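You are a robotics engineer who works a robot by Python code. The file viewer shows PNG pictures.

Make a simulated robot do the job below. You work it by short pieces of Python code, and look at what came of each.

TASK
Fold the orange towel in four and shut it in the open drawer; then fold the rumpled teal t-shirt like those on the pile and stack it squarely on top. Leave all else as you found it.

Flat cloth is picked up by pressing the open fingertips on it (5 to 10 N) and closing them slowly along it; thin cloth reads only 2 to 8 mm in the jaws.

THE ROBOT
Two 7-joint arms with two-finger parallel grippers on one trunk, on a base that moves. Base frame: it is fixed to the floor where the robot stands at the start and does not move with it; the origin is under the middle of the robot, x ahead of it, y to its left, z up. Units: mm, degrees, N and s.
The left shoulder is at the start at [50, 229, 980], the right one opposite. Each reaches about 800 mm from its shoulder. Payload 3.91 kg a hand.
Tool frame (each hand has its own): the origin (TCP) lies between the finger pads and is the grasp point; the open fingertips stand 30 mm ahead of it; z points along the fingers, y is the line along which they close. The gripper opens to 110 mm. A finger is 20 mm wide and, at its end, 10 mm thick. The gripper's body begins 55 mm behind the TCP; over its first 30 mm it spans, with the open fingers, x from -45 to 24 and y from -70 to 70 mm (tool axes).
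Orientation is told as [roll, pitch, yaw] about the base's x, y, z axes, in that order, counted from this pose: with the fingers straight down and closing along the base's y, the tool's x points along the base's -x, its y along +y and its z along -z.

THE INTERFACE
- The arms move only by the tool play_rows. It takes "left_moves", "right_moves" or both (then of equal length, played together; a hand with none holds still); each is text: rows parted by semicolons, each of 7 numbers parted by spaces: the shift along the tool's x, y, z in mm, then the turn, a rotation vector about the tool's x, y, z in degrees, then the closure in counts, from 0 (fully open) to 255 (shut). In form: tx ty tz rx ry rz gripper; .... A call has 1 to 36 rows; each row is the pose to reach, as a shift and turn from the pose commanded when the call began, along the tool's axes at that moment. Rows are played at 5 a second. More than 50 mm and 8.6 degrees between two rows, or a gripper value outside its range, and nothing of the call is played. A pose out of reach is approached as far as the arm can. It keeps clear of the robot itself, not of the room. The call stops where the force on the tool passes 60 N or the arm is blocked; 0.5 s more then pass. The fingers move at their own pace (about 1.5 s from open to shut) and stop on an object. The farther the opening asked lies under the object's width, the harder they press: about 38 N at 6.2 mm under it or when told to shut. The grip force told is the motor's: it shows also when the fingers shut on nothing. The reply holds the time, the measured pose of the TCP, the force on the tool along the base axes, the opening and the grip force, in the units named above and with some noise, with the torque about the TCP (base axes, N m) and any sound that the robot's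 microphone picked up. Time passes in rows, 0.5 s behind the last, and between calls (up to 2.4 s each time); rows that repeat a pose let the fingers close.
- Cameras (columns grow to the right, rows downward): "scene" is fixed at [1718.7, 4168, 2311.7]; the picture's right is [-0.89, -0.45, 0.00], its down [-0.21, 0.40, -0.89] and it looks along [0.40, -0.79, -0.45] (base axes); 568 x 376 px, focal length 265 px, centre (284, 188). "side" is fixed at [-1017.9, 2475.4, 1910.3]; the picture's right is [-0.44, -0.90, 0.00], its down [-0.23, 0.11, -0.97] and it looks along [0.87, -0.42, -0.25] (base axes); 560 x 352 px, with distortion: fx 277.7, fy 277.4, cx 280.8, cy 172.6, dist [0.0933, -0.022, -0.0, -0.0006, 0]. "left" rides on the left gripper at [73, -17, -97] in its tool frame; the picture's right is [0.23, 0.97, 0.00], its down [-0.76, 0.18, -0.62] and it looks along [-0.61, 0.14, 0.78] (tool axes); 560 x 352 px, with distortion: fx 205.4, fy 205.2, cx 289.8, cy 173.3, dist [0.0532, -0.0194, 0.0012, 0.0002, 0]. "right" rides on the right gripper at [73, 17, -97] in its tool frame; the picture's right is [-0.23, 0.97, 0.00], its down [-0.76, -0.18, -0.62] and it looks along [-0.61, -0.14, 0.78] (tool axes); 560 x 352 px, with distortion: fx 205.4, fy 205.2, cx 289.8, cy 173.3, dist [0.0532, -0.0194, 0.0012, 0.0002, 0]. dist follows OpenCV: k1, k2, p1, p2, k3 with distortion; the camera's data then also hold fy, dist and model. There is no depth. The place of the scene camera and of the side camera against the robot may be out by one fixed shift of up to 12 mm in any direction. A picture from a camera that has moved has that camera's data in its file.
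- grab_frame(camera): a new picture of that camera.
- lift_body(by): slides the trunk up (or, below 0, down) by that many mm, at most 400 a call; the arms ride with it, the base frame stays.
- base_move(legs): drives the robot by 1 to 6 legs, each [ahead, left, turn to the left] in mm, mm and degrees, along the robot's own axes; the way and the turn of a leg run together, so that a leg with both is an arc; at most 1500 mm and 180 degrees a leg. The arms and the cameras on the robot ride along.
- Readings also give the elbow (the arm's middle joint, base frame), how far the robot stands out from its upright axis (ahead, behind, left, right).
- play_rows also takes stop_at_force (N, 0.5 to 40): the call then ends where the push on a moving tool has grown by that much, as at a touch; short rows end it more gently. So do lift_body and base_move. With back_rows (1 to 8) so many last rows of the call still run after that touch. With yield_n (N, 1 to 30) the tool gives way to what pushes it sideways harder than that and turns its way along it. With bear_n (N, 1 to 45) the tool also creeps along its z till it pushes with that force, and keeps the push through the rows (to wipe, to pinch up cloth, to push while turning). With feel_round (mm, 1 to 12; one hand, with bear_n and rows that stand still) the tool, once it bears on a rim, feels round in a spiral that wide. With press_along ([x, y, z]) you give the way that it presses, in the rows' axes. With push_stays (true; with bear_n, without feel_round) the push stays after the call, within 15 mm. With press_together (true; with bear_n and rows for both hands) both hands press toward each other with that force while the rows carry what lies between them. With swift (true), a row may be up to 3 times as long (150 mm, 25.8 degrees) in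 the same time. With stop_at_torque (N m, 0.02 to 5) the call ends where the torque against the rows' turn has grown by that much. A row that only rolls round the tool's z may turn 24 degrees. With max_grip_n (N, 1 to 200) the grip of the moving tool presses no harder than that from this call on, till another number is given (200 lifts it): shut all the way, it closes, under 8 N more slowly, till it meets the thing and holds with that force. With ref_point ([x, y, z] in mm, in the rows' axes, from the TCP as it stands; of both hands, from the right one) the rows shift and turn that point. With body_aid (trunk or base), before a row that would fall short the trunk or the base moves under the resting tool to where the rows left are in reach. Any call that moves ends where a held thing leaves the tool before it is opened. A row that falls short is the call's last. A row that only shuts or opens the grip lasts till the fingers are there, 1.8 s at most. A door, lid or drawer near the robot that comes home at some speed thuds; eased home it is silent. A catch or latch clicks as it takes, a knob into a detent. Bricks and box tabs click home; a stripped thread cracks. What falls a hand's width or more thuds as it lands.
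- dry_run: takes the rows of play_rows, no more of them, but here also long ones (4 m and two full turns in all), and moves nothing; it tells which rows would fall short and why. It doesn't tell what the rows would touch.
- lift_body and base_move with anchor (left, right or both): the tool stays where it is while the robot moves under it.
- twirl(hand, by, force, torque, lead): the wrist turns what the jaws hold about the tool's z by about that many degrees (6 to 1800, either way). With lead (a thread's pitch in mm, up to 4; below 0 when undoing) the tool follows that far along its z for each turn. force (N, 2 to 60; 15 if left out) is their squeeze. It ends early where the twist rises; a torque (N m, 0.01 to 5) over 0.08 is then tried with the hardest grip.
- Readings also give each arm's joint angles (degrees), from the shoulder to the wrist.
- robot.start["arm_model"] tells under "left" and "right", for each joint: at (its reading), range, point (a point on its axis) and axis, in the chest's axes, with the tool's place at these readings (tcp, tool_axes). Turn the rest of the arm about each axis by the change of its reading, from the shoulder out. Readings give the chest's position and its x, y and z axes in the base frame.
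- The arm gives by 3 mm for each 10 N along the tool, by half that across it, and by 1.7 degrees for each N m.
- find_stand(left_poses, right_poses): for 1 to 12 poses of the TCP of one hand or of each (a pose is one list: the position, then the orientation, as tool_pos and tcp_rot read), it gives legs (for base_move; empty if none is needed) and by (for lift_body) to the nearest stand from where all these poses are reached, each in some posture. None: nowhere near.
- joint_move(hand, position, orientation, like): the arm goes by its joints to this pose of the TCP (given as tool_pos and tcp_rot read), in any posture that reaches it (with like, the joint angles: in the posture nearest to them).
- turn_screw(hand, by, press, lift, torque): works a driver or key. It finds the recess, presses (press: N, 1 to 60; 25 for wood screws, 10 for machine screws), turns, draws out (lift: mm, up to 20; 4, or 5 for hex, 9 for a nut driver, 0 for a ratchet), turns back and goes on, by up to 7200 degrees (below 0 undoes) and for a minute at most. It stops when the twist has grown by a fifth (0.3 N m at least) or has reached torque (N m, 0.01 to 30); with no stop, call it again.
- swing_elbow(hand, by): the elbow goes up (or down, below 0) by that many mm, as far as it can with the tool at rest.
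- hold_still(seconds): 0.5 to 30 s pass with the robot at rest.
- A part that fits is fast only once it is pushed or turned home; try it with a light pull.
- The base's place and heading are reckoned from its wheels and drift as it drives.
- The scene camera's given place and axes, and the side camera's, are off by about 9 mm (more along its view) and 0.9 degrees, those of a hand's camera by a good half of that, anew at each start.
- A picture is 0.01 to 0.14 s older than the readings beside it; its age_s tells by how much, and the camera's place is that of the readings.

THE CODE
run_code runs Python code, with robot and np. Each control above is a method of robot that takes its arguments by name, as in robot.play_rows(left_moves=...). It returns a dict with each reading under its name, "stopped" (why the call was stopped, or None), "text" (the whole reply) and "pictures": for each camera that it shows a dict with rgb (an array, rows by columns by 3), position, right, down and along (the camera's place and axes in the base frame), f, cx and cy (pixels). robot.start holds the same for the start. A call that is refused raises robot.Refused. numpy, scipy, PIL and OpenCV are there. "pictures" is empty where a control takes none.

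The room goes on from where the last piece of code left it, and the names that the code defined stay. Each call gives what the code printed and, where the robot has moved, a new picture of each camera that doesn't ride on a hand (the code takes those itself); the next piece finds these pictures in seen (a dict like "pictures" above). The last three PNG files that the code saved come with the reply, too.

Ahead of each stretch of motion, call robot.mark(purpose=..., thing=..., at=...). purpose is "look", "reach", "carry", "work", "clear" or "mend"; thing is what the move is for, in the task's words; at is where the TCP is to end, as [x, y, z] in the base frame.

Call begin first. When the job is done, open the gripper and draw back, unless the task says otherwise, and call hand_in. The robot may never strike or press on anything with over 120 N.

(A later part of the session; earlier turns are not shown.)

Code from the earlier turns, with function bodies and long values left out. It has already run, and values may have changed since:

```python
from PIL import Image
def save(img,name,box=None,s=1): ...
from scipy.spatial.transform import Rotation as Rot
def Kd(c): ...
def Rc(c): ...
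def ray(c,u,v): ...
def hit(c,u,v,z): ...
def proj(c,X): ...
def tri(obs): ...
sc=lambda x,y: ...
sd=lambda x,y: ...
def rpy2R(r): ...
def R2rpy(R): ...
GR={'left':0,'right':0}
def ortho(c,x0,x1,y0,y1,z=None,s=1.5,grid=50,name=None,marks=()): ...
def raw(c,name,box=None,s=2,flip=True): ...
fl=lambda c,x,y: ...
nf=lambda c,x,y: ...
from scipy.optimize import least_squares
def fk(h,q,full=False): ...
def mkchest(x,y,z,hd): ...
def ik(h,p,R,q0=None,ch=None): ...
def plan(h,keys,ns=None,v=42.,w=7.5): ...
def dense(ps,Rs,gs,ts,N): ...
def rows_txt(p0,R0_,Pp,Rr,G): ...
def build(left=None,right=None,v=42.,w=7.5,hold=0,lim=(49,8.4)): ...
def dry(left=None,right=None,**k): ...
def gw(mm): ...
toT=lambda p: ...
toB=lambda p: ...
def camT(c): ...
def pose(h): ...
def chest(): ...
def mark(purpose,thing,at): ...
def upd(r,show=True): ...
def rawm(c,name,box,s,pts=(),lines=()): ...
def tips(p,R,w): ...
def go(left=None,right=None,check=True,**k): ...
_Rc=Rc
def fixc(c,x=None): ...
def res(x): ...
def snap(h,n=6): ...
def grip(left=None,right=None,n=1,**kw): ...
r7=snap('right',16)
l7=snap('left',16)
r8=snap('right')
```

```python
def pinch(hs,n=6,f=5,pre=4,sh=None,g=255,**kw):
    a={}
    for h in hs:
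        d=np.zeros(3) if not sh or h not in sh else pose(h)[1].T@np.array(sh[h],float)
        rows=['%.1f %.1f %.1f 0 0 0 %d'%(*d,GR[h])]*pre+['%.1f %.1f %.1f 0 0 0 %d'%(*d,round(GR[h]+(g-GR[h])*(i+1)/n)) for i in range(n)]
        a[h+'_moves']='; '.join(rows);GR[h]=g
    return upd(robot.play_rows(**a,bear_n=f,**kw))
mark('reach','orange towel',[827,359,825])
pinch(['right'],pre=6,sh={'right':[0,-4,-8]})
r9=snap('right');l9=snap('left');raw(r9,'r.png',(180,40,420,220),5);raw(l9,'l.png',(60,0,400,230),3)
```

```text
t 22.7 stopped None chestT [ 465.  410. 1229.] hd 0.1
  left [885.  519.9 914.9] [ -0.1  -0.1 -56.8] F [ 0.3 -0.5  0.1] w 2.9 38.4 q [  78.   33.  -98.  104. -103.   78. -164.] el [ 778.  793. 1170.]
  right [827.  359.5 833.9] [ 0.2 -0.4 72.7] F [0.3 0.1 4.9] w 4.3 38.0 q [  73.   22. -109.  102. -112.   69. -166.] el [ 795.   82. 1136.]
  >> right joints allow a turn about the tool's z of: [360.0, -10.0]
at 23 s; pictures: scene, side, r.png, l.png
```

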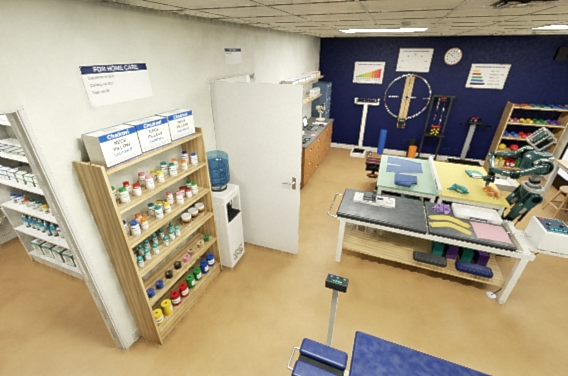

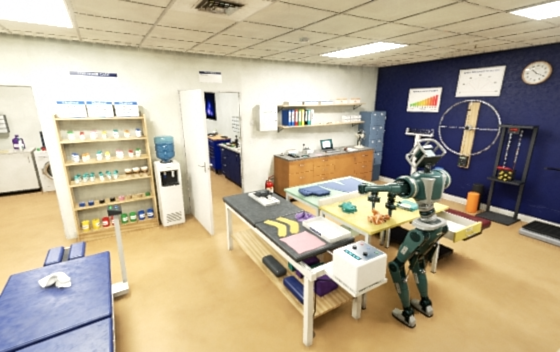

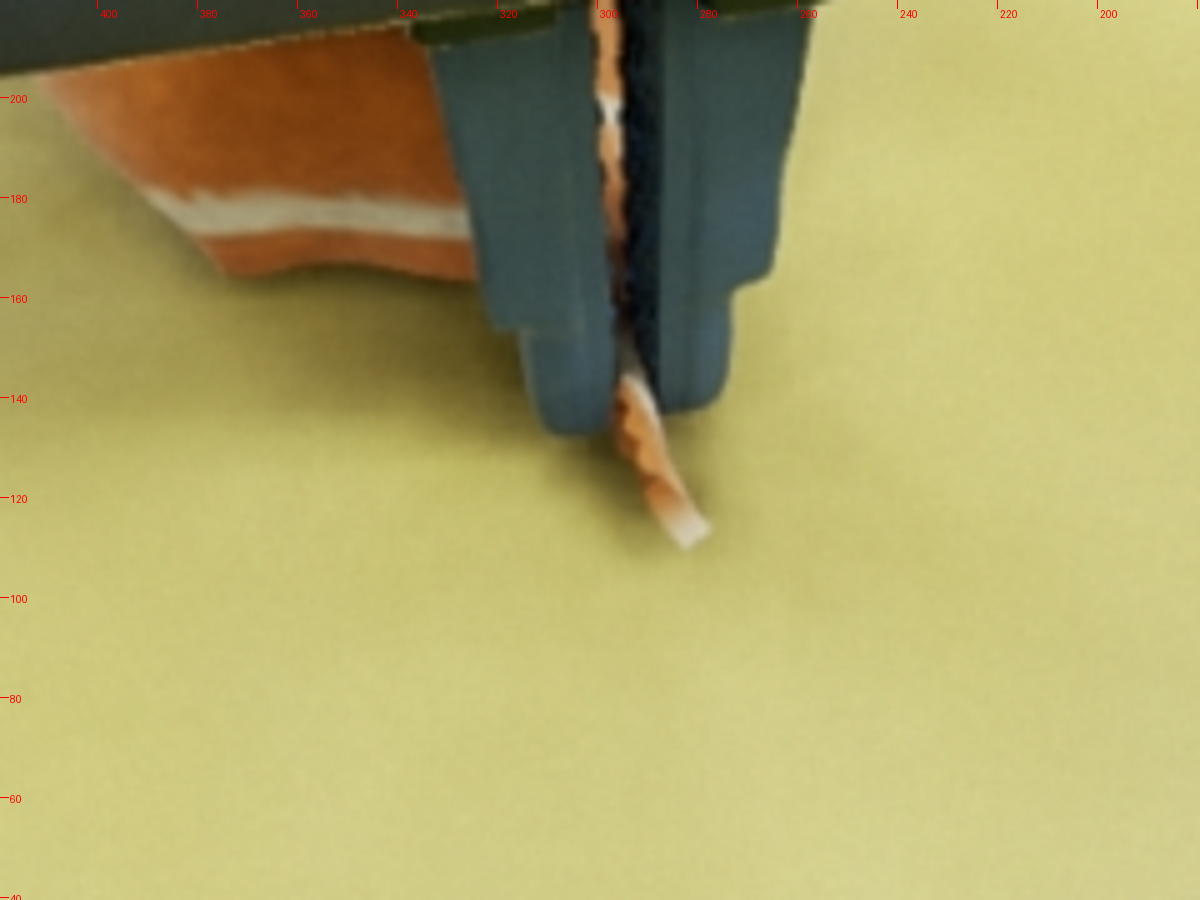

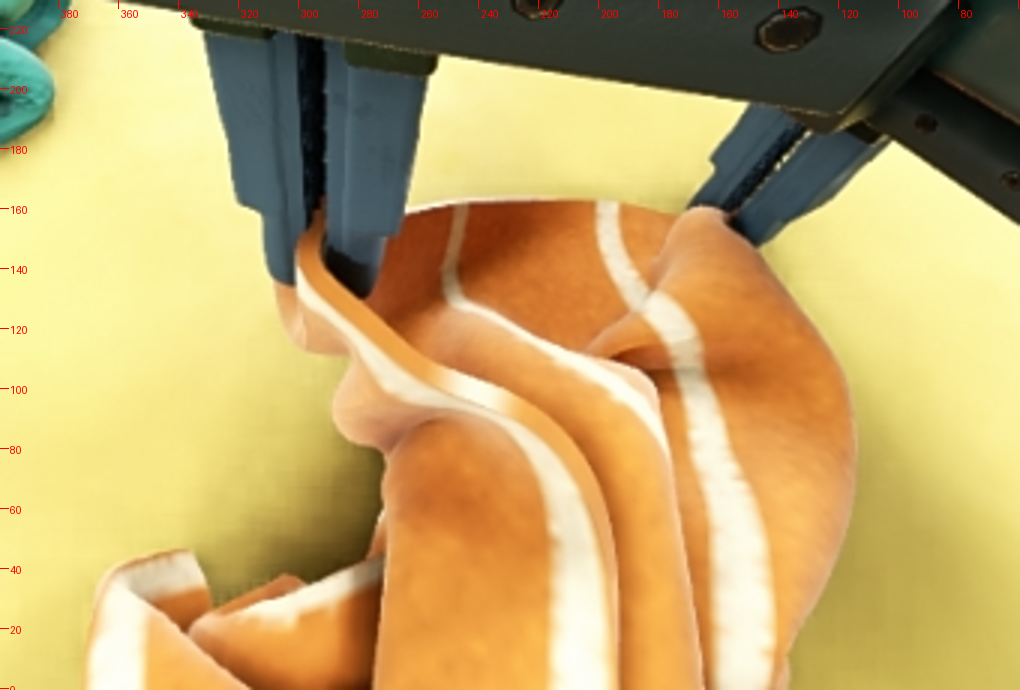

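```python
ZT=801.
def RY(a): return Rot.from_euler('y',a,degrees=True).as_matrix()
def RX(a): return Rot.from_euler('x',a,degrees=True).as_matrix()
def RZf(a): return Rot.from_euler('z',a,degrees=True).as_matrix()
for z in(1200,1330,1420):
  for x in (740,820):
    for fw,pit in((0,0),(0,-35),(30,0),(30,-30),(50,-20)):
        print(z,x,fw,pit,ik('left',[x,540,z],RY(-fw)@rpy2R([0,pit,-55])))
```

```text
1200 740 0 0 (array([ 112.,   42.,  -76.,  130.,  -58.,  100., -142.]), np.float64(0.0), np.float64(0.0))
1200 740 0 -35 (array([  80.,   52.,  -37.,  141.,  -75.,   94., -146.]), np.float64(25.2), np.float64(2.9))
1200 740 30 0 (array([ 106.,   34.,  -62.,  141.,  -79.,  112., -129.]), np.float64(20.9), np.float64(2.4))
1200 740 30 -30 (array([  78.,   35.,  -29.,  141.,  -96.,  112., -153.]), np.float64(78.9), np.float64(9.5))
1200 740 50 -20 (array([ 100.,   31.,  -54.,  141., -105.,  112., -142.]), np.float64(103.9), np.float64(12.5))
1200 820 0 0 (array([ 108.,   40.,  -78.,  116.,  -67.,  104., -155.]), np.float64(0.0), np.float64(0.0))
1200 820 0 -35 (array([  98.,   61.,  -69.,  134.,  -79.,   74., -158.]), np.float64(0.0), np.float64(0.0))
1200 820 30 0 (array([ 110.,   43.,  -77.,  135.,  -91.,   99., -144.]), np.float64(0.0), np.float64(0.0))
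1200 820 30 -30 (array([  80.,   55.,  -49.,  141., -107.,   83., -161.]), np.float64(32.5), np.float64(3.7))
1200 820 50 -20 (array([  79.,   44.,  -52.,  141., -126.,   96., -161.]), np.float64(62.1), np.float64(6.4))
1330 740 0 0 (array([ 129.,   37.,  -74.,  110.,  -44.,  112., -148.]), np.float64(0.0), np.float64(0.0))
1330 740 0 -35 (array([ 118.,   55.,  -56.,  128.,  -57.,   90., -148.]), np.float64(0.0), np.float64(0.0))
1330 740 30 0 (array([ 132.,   39.,  -66.,  126.,  -63.,  109., -142.]), np.float64(0.0), np.float64(0.0))
1330 740 30 -30 (array([ 119.,   56.,  -50.,  141.,  -75.,   89., -147.]), np.float64(2.7), np.float64(0.3))
1330 740 50 -20 (array([ 113.,   39.,  -40.,  141.,  -88.,  111., -144.]), np.float64(27.2), np.float64(3.3))
1330 820 0 0 (array([ 128.,   34.,  -83.,   97.,  -53.,  112., -162.]), np.float64(0.0), np.float64(0.0))
1330 820 0 -35 (array([ 112.,   51.,  -60.,  117.,  -66.,   90., -159.]), np.float64(0.0), np.float64(0.0))
1330 820 30 0 (array([ 124.,   38.,  -70.,  117.,  -76.,  108., -154.]), np.float64(0.0), np.float64(0.0))
1330 820 30 -30 (array([ 113.,   56.,  -59.,  133.,  -87.,   83., -158.]), np.float64(0.0), np.float64(0.0))
1330 820 50 -20 (array([ 115.,   53.,  -62.,  141., -102.,   89., -153.]), np.float64(0.2), np.float64(0.0))
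1420 740 0 0 (array([ 158.,   32., -102.,   92.,  -30.,  112., -169.]), np.float64(0.0), np.float64(0.0))
1420 740 0 -35 (array([ 127.,   46.,  -55.,  110.,  -53.,  100., -150.]), np.float64(0.0), np.float64(0.0))
1420 740 30 0 (array([ 146.,   36.,  -73.,  108.,  -58.,  112., -154.]), np.float64(0.0), np.float64(0.0))
1420 740 30 -30 (array([ 130.,   50.,  -52.,  124.,  -70.,   95., -153.]), np.float64(0.0), np.float64(0.0))
1420 740 50 -20 (array([ 134.,   48.,  -54.,  131.,  -81.,   99., -151.]), np.float64(0.0), np.float64(0.0))
1420 820 0 0 (array([ 145.,   29.,  -95.,   84.,  -42.,  112., -169.]), np.float64(19.1), np.float64(3.3))
1420 820 0 -35 (array([ 122.,   43.,  -59.,  100.,  -62.,  100., -160.]), np.float64(0.0), np.float64(0.0))
1420 820 30 0 (array([ 137.,   34.,  -74.,   99.,  -70.,  112., -164.]), np.float64(0.0), np.float64(0.0))
1420 820 30 -30 (array([ 123.,   48.,  -57.,  117.,  -80.,   91., -163.]), np.float64(0.0), np.float64(0.0))
1420 820 50 -20 (array([ 126.,   48.,  -59.,  125.,  -93.,   93., -161.]), np.float64(0.0), np.float64(0.0))
at 23 s; pictures: none, as the robot has not moved
```

```python
def K(tip,r,g=None,d=22.):
    R=np.array(r,float) if np.ndim(r)==2 else rpy2R(r)
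    return (np.array(tip,float)-R[:,2]*d,R,g)
def tip(h,d=22.): p,R=pose(h);return p+R[:,2]*d
mark('work','orange towel',[805,545,1360])
go([K([870,545,1020],[0,-8,-55]),K([815,535,1340],[0,-32,-55])],[K([845,315,1000],[0,-8,62]),K([815,280,1340],[0,-32,55])],v=36)
def fixed(name='f.png',n=4):
    a=snap('scene',n);b=snap('side',n)
    A=Image.fromarray(a['rgb']).crop((430,115,560,225)).resize((780,660),Image.BICUBIC)
    B=Image.fromarray(b['rgb']).crop((320,135,450,245)).resize((780,660),Image.BICUBIC)
    c=Image.new('RGB',(1560,660));c.paste(A,(0,0));c.paste(B,(780,0));c.save(name);return a,b
fixed()
l=snap('left');r=snap('right');raw(l,'l.png');raw(r,'r.png')
```

```text
t 26.4 stopped None chestT [ 465.  410. 1230.] hd 0.1
  left [ 806.5  541.  1359.4] [ -0.2 -32.5 -55. ] F [ 0.6 -9.2  0.2] w 2.9 38.1 q [ 118.   49.  -62.  112.  -61.   94. -158.] el [ 700.  862. 1341.]
  right [ 807.4  273.6 1357. ] [ -0.1 -32.   55.9] F [-1.3  9.4 -0.1] w 4.3 38.0 q [ 121.   51.  -66.  113.  -59.   93. -160.] el [ 692.  -48. 1345.]
  >> left joints allow a turn about the tool's z of: [20.0, -350.0] | right joints allow a turn about the tool's z of: [350.0, -10.0]
at 31 s; pictures: scene, side, f.png, l.png, r.png
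```

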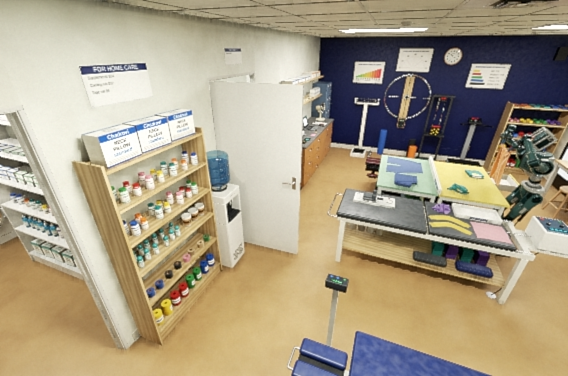

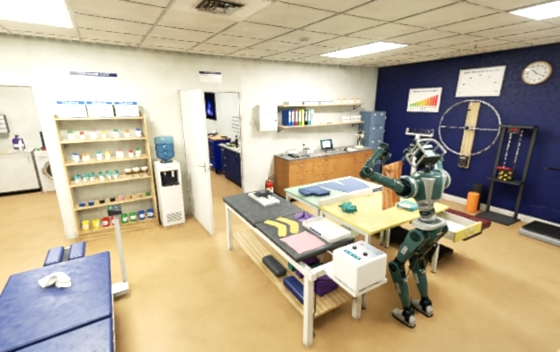

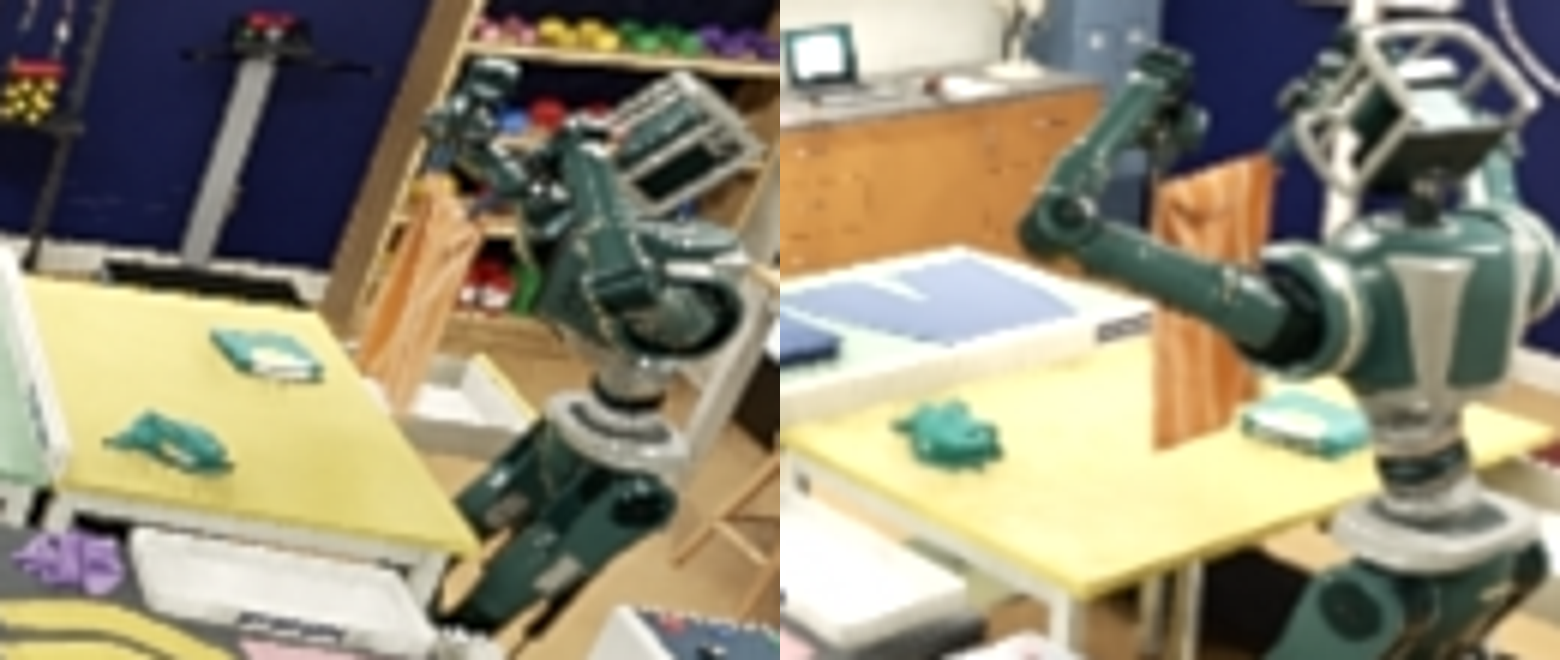

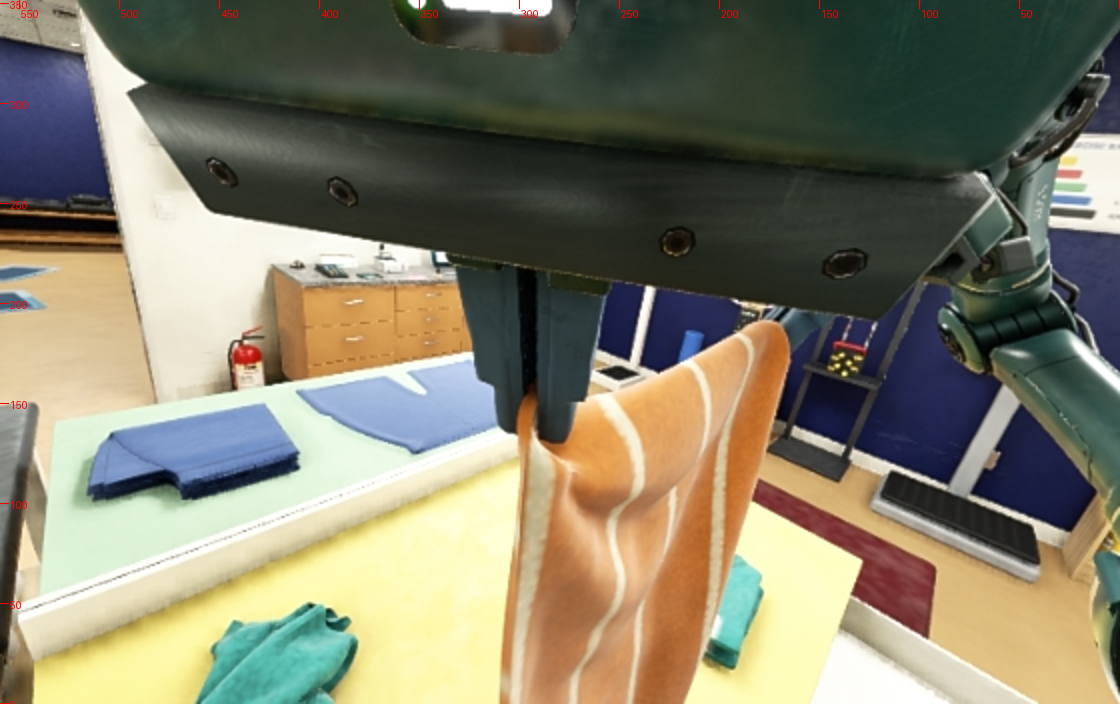

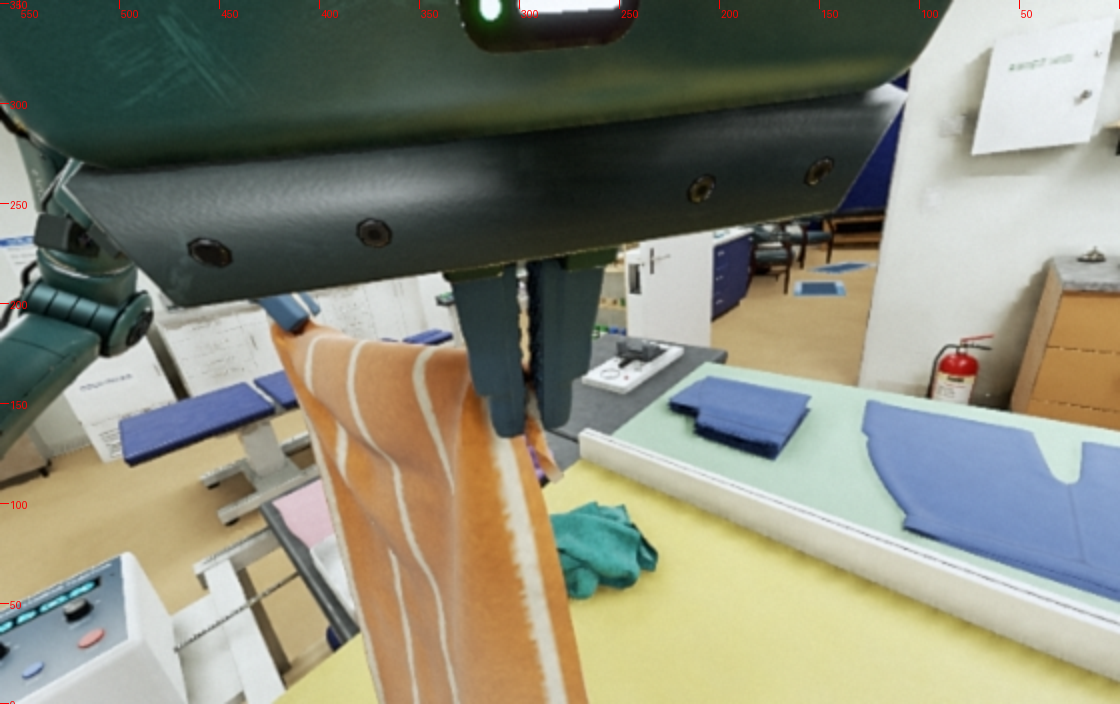

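```python
# refine fixed cameras with known points
def fitcam(c,pts):
    p0,R0_=np.array(c['position']),_Rc(c)
    def mk(x):
        d=dict(c);d['position']=p0+x[:3];d['right'],d['down'],d['along']=(R0_@Rot.from_rotvec(np.radians(x[3:])).as_matrix()).T;return d
    s=least_squares(lambda x:np.r_[np.ravel([proj(mk(x),X)[0]-uv for X,uv in pts])/.6,x[:3]/10,x[3:]/1],np.zeros(6));print(s.x.round(2),s.fun[:-6].round(1));return mk(s.x)
a,b=fixed(n=10)
Df=fitcam(b,[([692,760,801],(369.5,232.5)),([370,-334,783],(290+958/5-.5,160+345/5-.5)),(tip('left'),(320+378/6-.5,135+180/6-.5)),([729,731,0],(290+370/5-.5,160+745/5-.5)),([1385,760,801],(300+122/6-.5,160+280/6-.5))][:1]+[(tip('left'),(320+378/6-.5,135+180/6-.5)),([729,731,0],(290+370/5-.5,160+745/5-.5)),([1385,760,801],(300+122/6-.5,160+280/6-.5)),(tip('right'),(320+492/6-.5,135+152/6-.5))])
Sf=fitcam(a,[([692,760,801],(509.2,205.3)),([700,-393,801],(368+690/6-.5,130+222/6-.5)),([1385,760,801],(368+432/6-.5,130+392/6-.5)),(tip('left'),(430+472/6-.5,115+215/6-.5)),(tip('right'),(430+432/6-.5,115+172/6-.5))])
print(tri([(Df,320+376/6-.5,135+448/6-.5),(Sf,430+405/6-.5,115+412/6-.5)]))
for z in (820,850,880,910): print(z,proj(Df,[815,545,z]),proj(Sf,[815,545,z]))
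```

```text
[-1.41 -7.55  0.77 -0.31  0.01  0.04] [ 1.7 -1.3  0.3 -0.3  0.4  0.1 -1.6 -1.  -0.7  2.4]
[-3.23 -1.1   2.82 -0.4   0.29  0.33] [ 1.1 -0.6 -0.7  0.4 -0.5 -1.2  0.6  0.  -0.5  1.3]
(array([787.3, 511.1, 928.3]), [np.float64(7.1), np.float64(7.1)])
820 [[376.37577688 219.04809107]] [[491.61997843 192.8253201 ]]
850 [[376.63668262 216.04547142]] [[492.53594864 190.57721282]]
880 [[376.90086015 213.0271021 ]] [[493.46010086 188.30902405]]
910 [[377.1683787  209.99268518]] [[494.39254522 186.02048351]]
at 31 s; pictures: f.png
```

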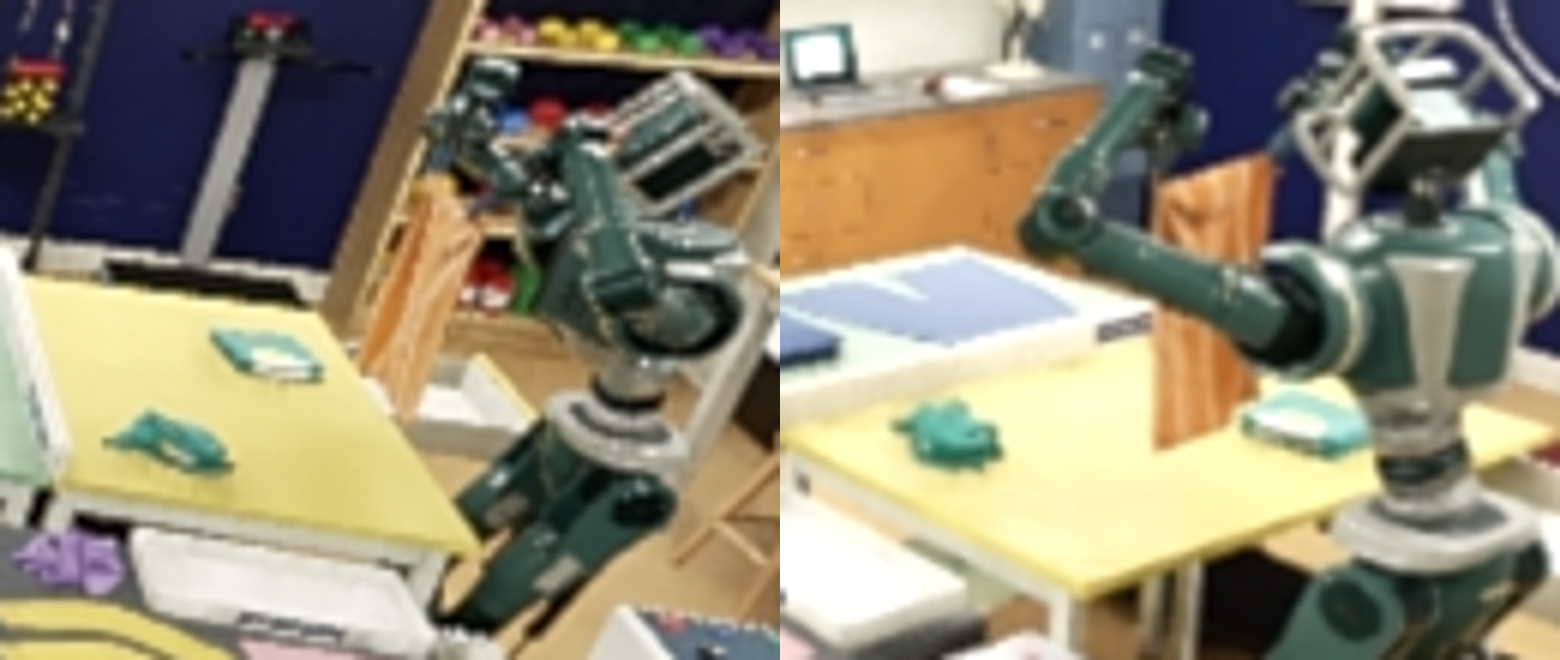

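```python
mark('work','orange towel',[1000,525,1045])
yl,yr=523,277
path=[(745,1262,-28),(765,1215,-24),(850,1150,-15),(940,1080,-8),(1005,1022,-5)]
go([K([x,yl,z],[0,p,-52]) for x,z,p in path],[K([x,yr,z],[0,p,55]) for x,z,p in path],v=26)
fixed()
l=snap('left');r=snap('right');raw(l,'l.png');raw(r,'r.png')
```

```text
Traceback (most recent call last):
  File "code25", line 5, in <module>
    go([K([x,yl,z],[0,p,-52]) for x,z,p in path],[K([x,yr,z],[0,p,55]) for x,z,p in path],v=26)
    ~~^^^^^^^^^^^^^^^^^^^^^^^^^^^^^^^^^^^^^^^^^^^^^^^^^^^^^^^^^^^^^^^^^^^^^^^^^^^^^^^^^^^^^^^^^
  File "code14", line 18, in go
    if 'fall short' in r['text'] and 'no row' not in r['text']: raise RuntimeError('dry: '+r['text'])
                                                                ^^^^^^^^^^^^^^^^^^^^^^^^^^^^^^^^^^^^^
RuntimeError: dry: left hand would fall short: row 17, 18, 19 (row 17: joint 7 at its end (1 is at the shoulder); short by 18.0 mm and 1.0 degrees; another posture of the arm reaches the last pose; with body_aid the robot looks for a place from which the rows are in reach)
right hand would fall short: row 16, 17, 18, 19 (row 16: joint 7 at its end (1 is at the shoulder); short by 27.0 mm and 1.0 degrees; another posture of the arm reaches the last pose; with body_aid the robot looks for a place from which the rows are in reach)
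at 31 s; pictures: scene, side
```

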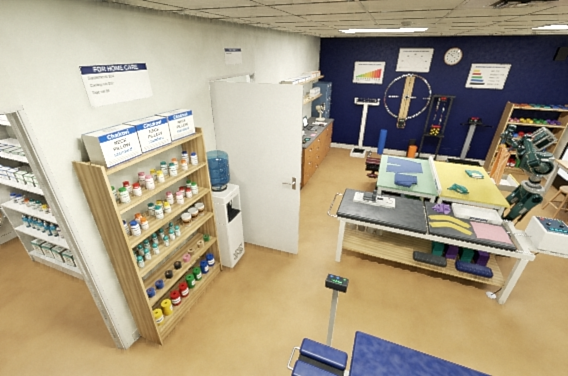

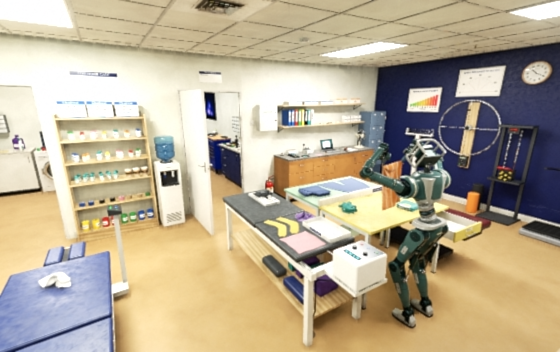

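```python
path=[(745,1262,-28,52),(765,1215,-24,50),(850,1150,-15,46),(940,1080,-8,43),(1005,1022,-4,41)]
go([K([x,yl,z],[0,p,-w]) for x,z,p,w in path],[K([x,yr,z],[0,p,w]) for x,z,p,w in path],v=26)
fixed()
l=snap('left');r=snap('right');raw(l,'l.png');raw(r,'r.png')
```

```text
t 35.6 stopped None chestT [ 465.  410. 1228.] hd 0.1
  left [1004.3  525.1 1045.2] [ -0.7  -4.8 -41.2] F [  0.8 -12.4   0.2] w 2.9 38.2 q [  92.   28.  -92.   81.  -88.   85. -168.] el [ 798.  765. 1237.]
  right [1003.6  276.9 1045.9] [ 0.8 -4.5 40.9] F [-1.  12.6 -0.1] w 4.7 38.2 q [  93.   30.  -93.   82.  -87.   84. -169.] el [ 793.   41. 1241.]
  >> left joints allow a turn about the tool's z of: [0.0, -340.0] | right joints allow a turn about the tool's z of: [340.0, 0.0]
at 36 s; pictures: scene, side, f.png, l.png, r.png
```

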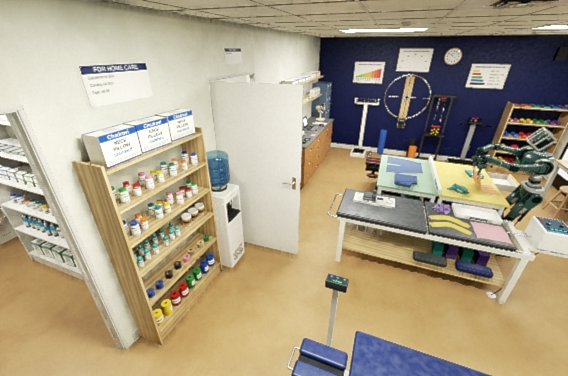

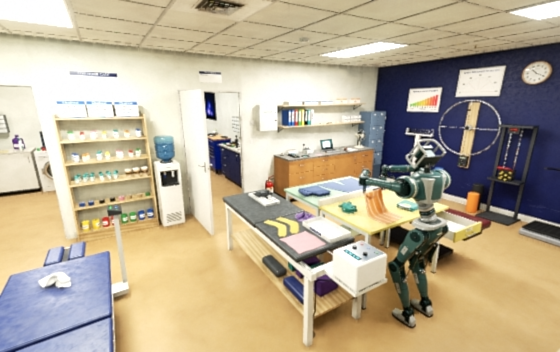

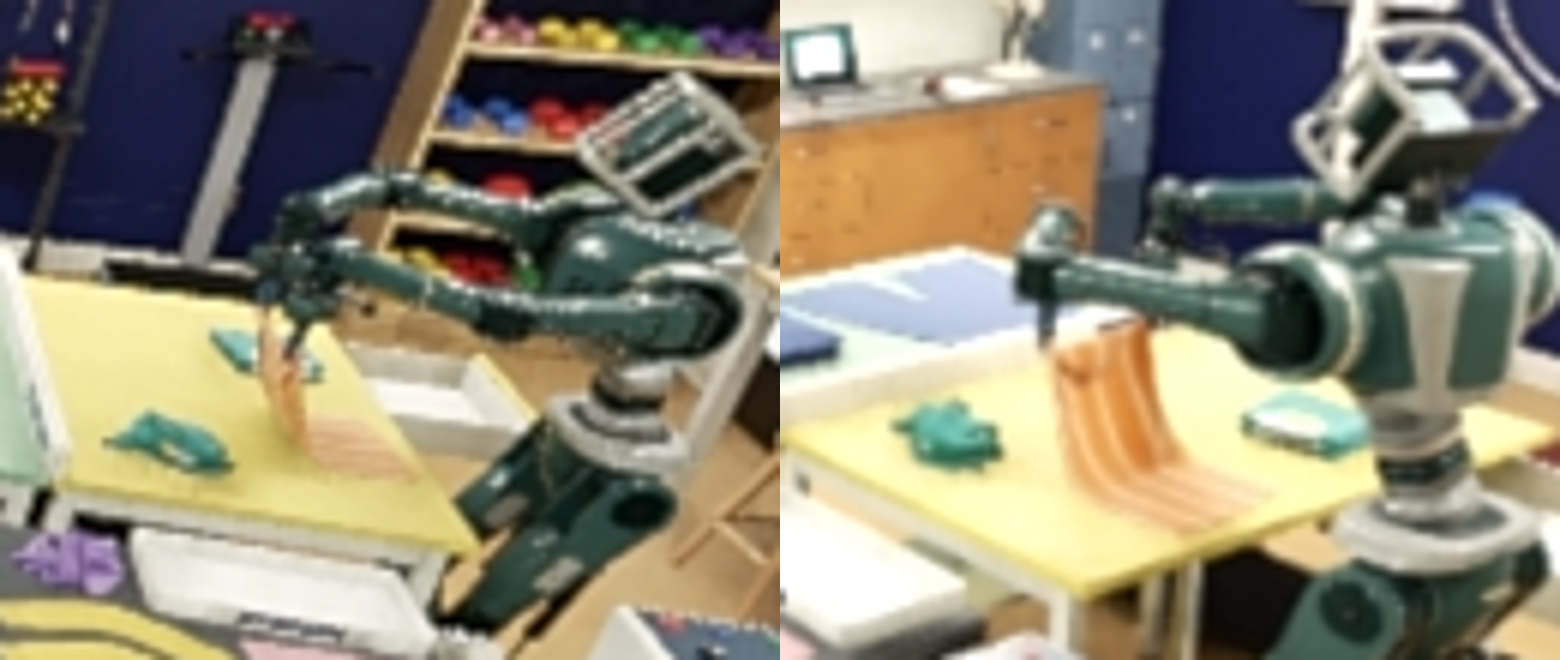

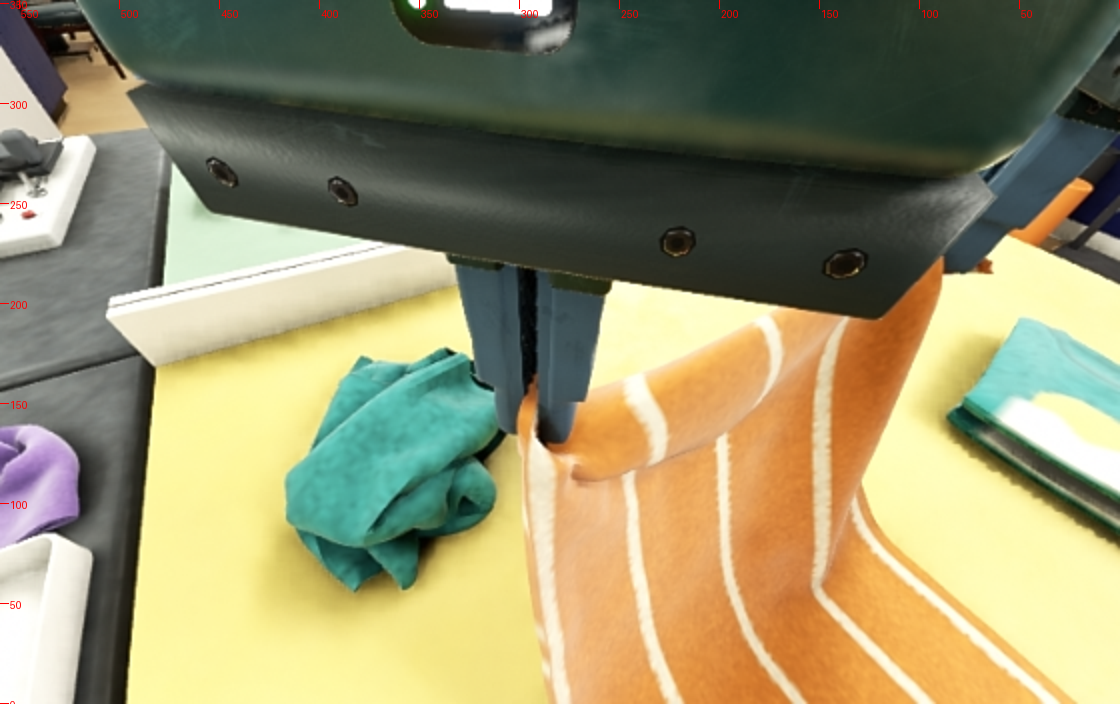

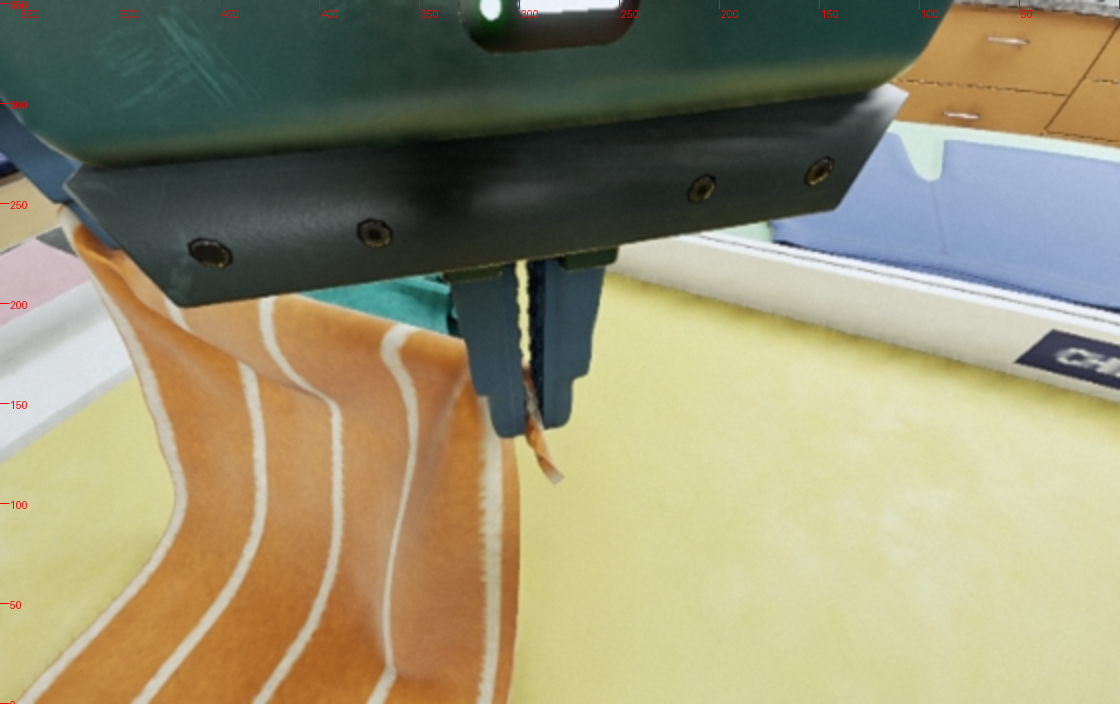

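```python
fs=lambda x,y:(Sf,430+x/6-.5,115+y/6-.5); fd=lambda x,y:(Df,320+(x-780)/6-.5,135+y/6-.5)
print(hit(*fs(418,480),804),hit(*fd(1195,535),804));print(hit(*fs(365,418),804),hit(*fd(1278,492),804))
a=ortho(l,700,1100,200,620,z=805,s=1.6);b=ortho(r,700,1100,200,620,z=805,s=1.6)
def pair(ims,name):
    c=Image.new('RGB',(sum(i.width for i in ims)+10*(len(ims)-1),max(i.height for i in ims)));x=0
    for i in ims: c.paste(i,(x,0));x+=i.width+10
    c.save(name)
pair([a,b],'o.png')
```

```text
[730.44212326 525.38437708 804.        ] [715.58417623 500.42022807 804.        ]
[750.63800864 242.2675179  804.        ] [754.72627487 254.89509323 804.        ]
at 36 s; pictures: o.png
```

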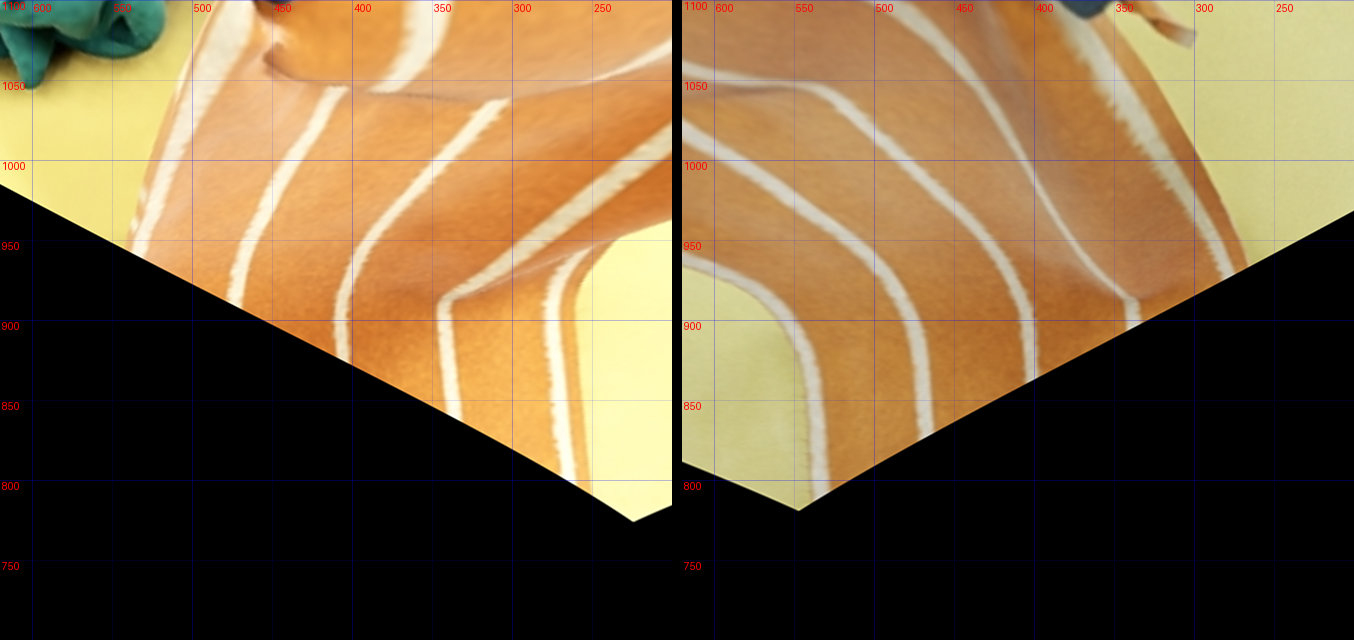

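```python
mark('work','orange towel',[785,515,945])
path=[(950,1008,45),(865,985,52),(795,930,60)]
go([K([x-8,518-(1005-x)*.04,z],[0,0,-w]) for x,z,w in path],[K([x+8,281-(1005-x)*.05,z],[0,0,w]) for x,z,w in path],v=26)
fixed()
l=snap('left');r=snap('right');pair([raw(l,None,s=1.4),raw(r,None,s=1.4)],'l.png')
pair([ortho(l,660,1000,200,620,z=805,s=1.8),ortho(r,660,1000,200,620,z=805,s=1.8)],'o.png')
```

```text
t 38.8 stopped None chestT [ 465.  410. 1230.] hd 0.1
  left [787.7 513.  951.8] [  0.5   0.6 -59.6] F [  1.1 -10.7   0.3] w 2.9 38.0 q [  83.   36. -101.  126. -104.   82. -148.] el [ 773.  807. 1194.]
  right [804.3 269.3 952.3] [-0.1  0.2 59.1] F [-1.1 10.5  0. ] w 4.3 37.5 q [  85.   44. -103.  126. -103.   79. -156.] el [ 752.  -19. 1205.]
  >> left joints allow a turn about the tool's z of: [20.0, -330.0] | right joints allow a turn about the tool's z of: [330.0, -10.0]
at 39 s; pictures: scene, side, f.png, l.png, o.png
```

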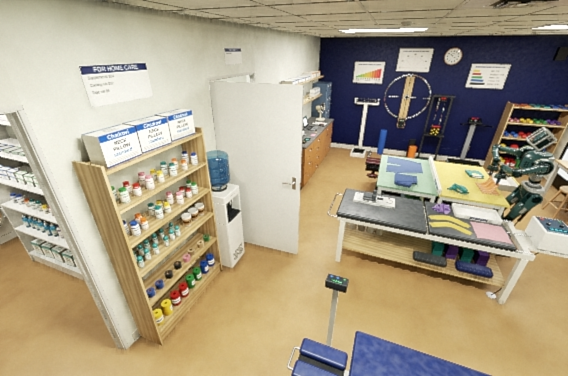

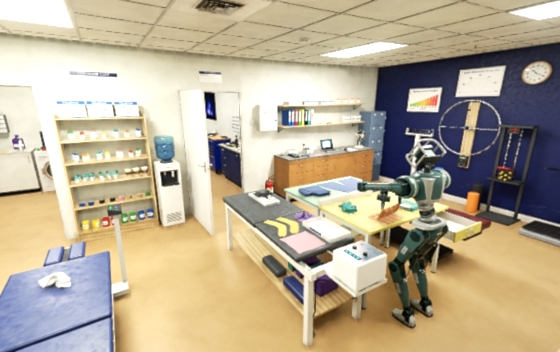

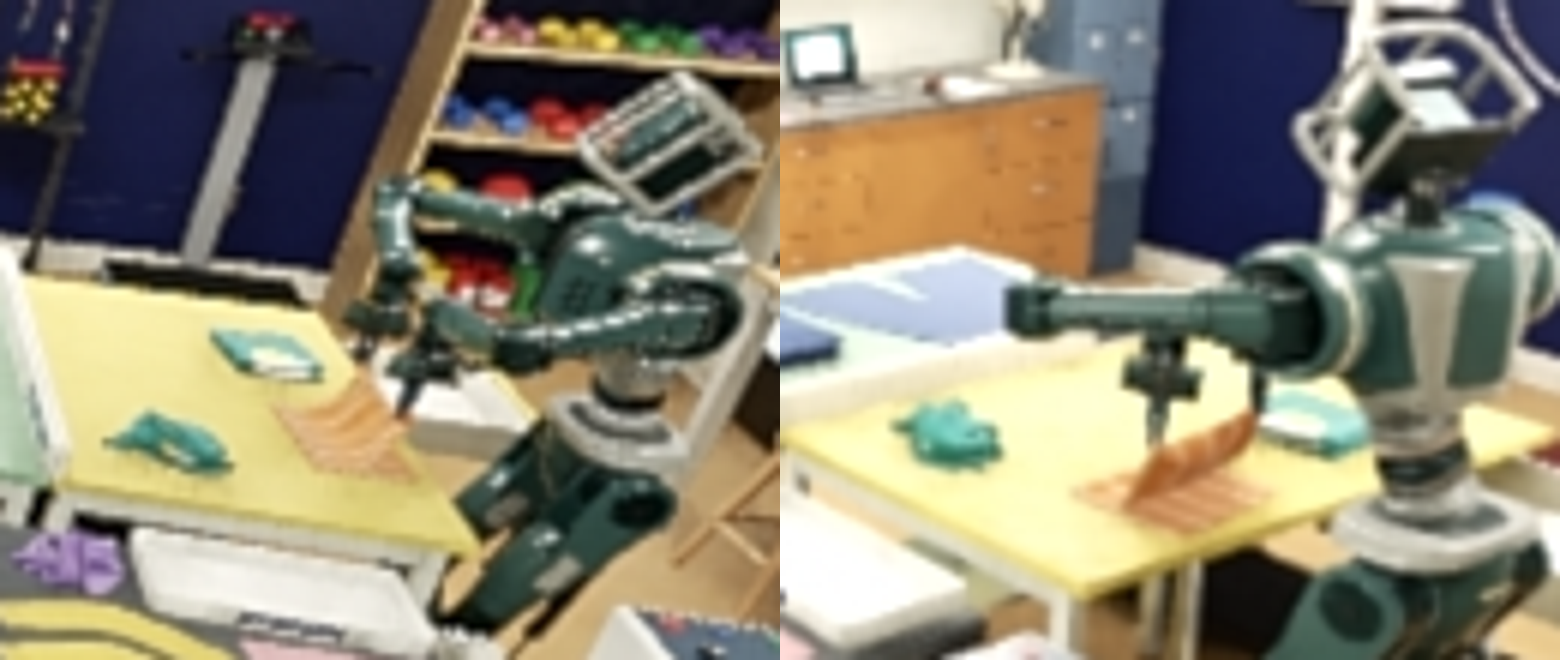

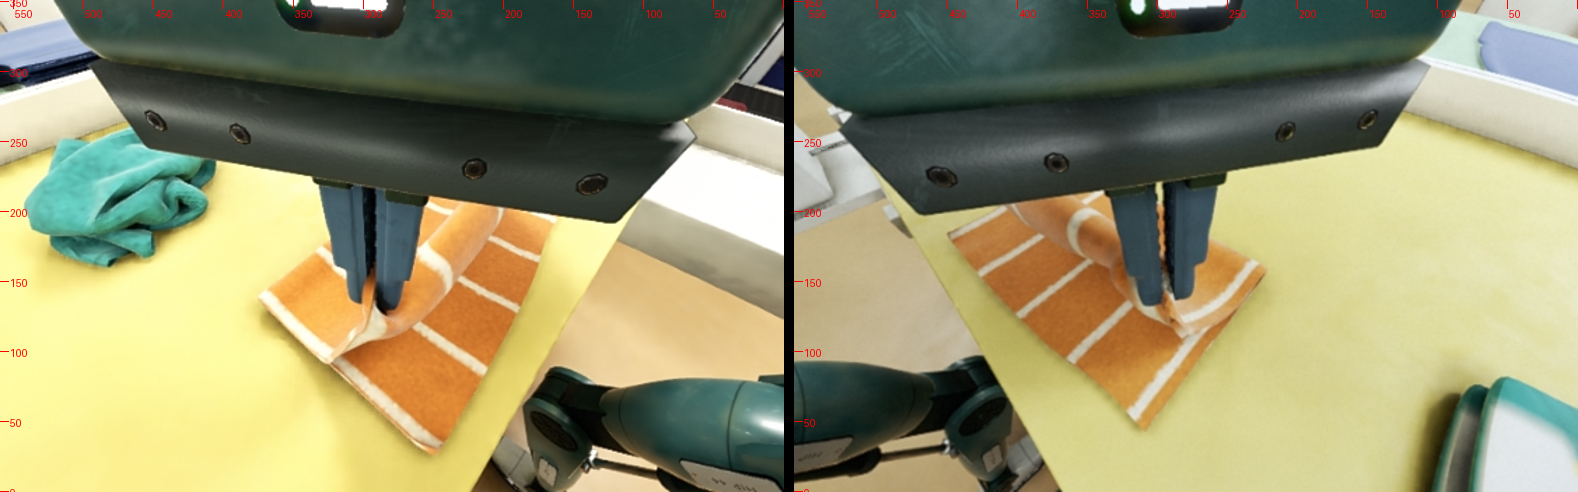

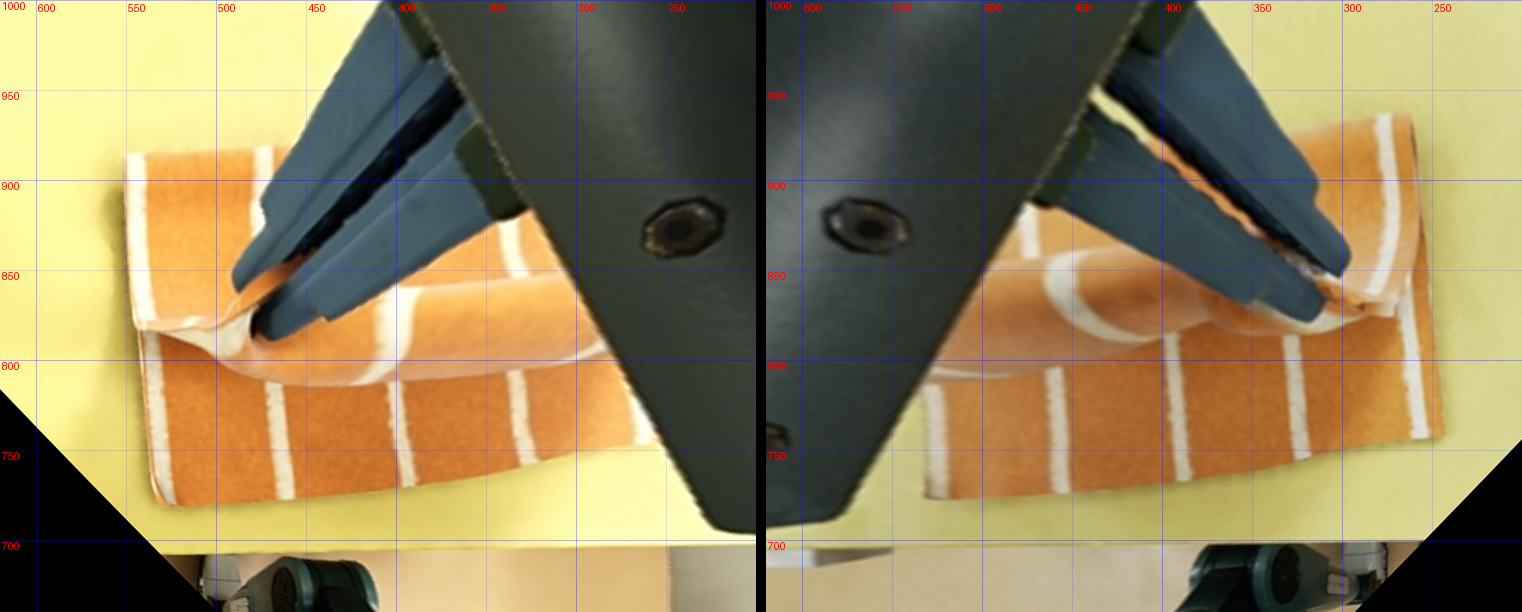

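```python
mark('mend','orange towel',[765,510,890])
def two(path,yc0=389,x0=738,ang=6.0,sep=231):
    a=np.radians(ang);u=np.array([np.cos(a),np.sin(a),0]);v=np.array([-np.sin(a),np.cos(a),0]);o=np.array([x0,yc0,0.])
    kl=[K(o+u*s+v*sep/2+[0,0,z],[0,p,-w+ang]) for s,z,p,w in path];kr=[K(o+u*s-v*sep/2+[0,0,z],[0,p,w+ang]) for s,z,p,w in path]
    return kl,kr
kl,kr=two([(150,1000,-4,50),(260,1005,-10,38),(343,938,-18,27)])
kl2,kr2=two([(290,918,-12,32),(190,905,-5,43),(100,895,0,52),(42,872,0,56)])
go(kl+kl2,kr+kr2,v=26)
fixed()
l=snap('left');r=snap('right');pair([raw(l,None,s=1.4),raw(r,None,s=1.4)],'l.png')
pair([ortho(l,660,1000,200,620,z=805,s=1.8),ortho(r,660,1000,200,620,z=805,s=1.8)],'o.png')
```

```text
t 44.5 stopped None chestT [ 465.  410. 1230.] hd 0.1
  left [766.4 512.4 892.8] [  0.3   0.8 -50.1] F [ 0.8 -3.7 -0.3] w 2.9 38.5 q [  77.   35. -108.  124. -114.   77. -136.] el [ 772.  800. 1162.]
  right [791.5 274.3 892.8] [-0.5  0.5 62.1] F [-0.6  3.5  0.1] w 4.3 37.9 q [  80.   41. -110.  123. -112.   73. -155.] el [ 759.   -6. 1180.]
  >> left joints allow a turn about the tool's z of: [40.0, -330.0] | right joints allow a turn about the tool's z of: [350.0, -20.0]
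at 45 s; pictures: scene, side, f.png, l.png, o.png
```

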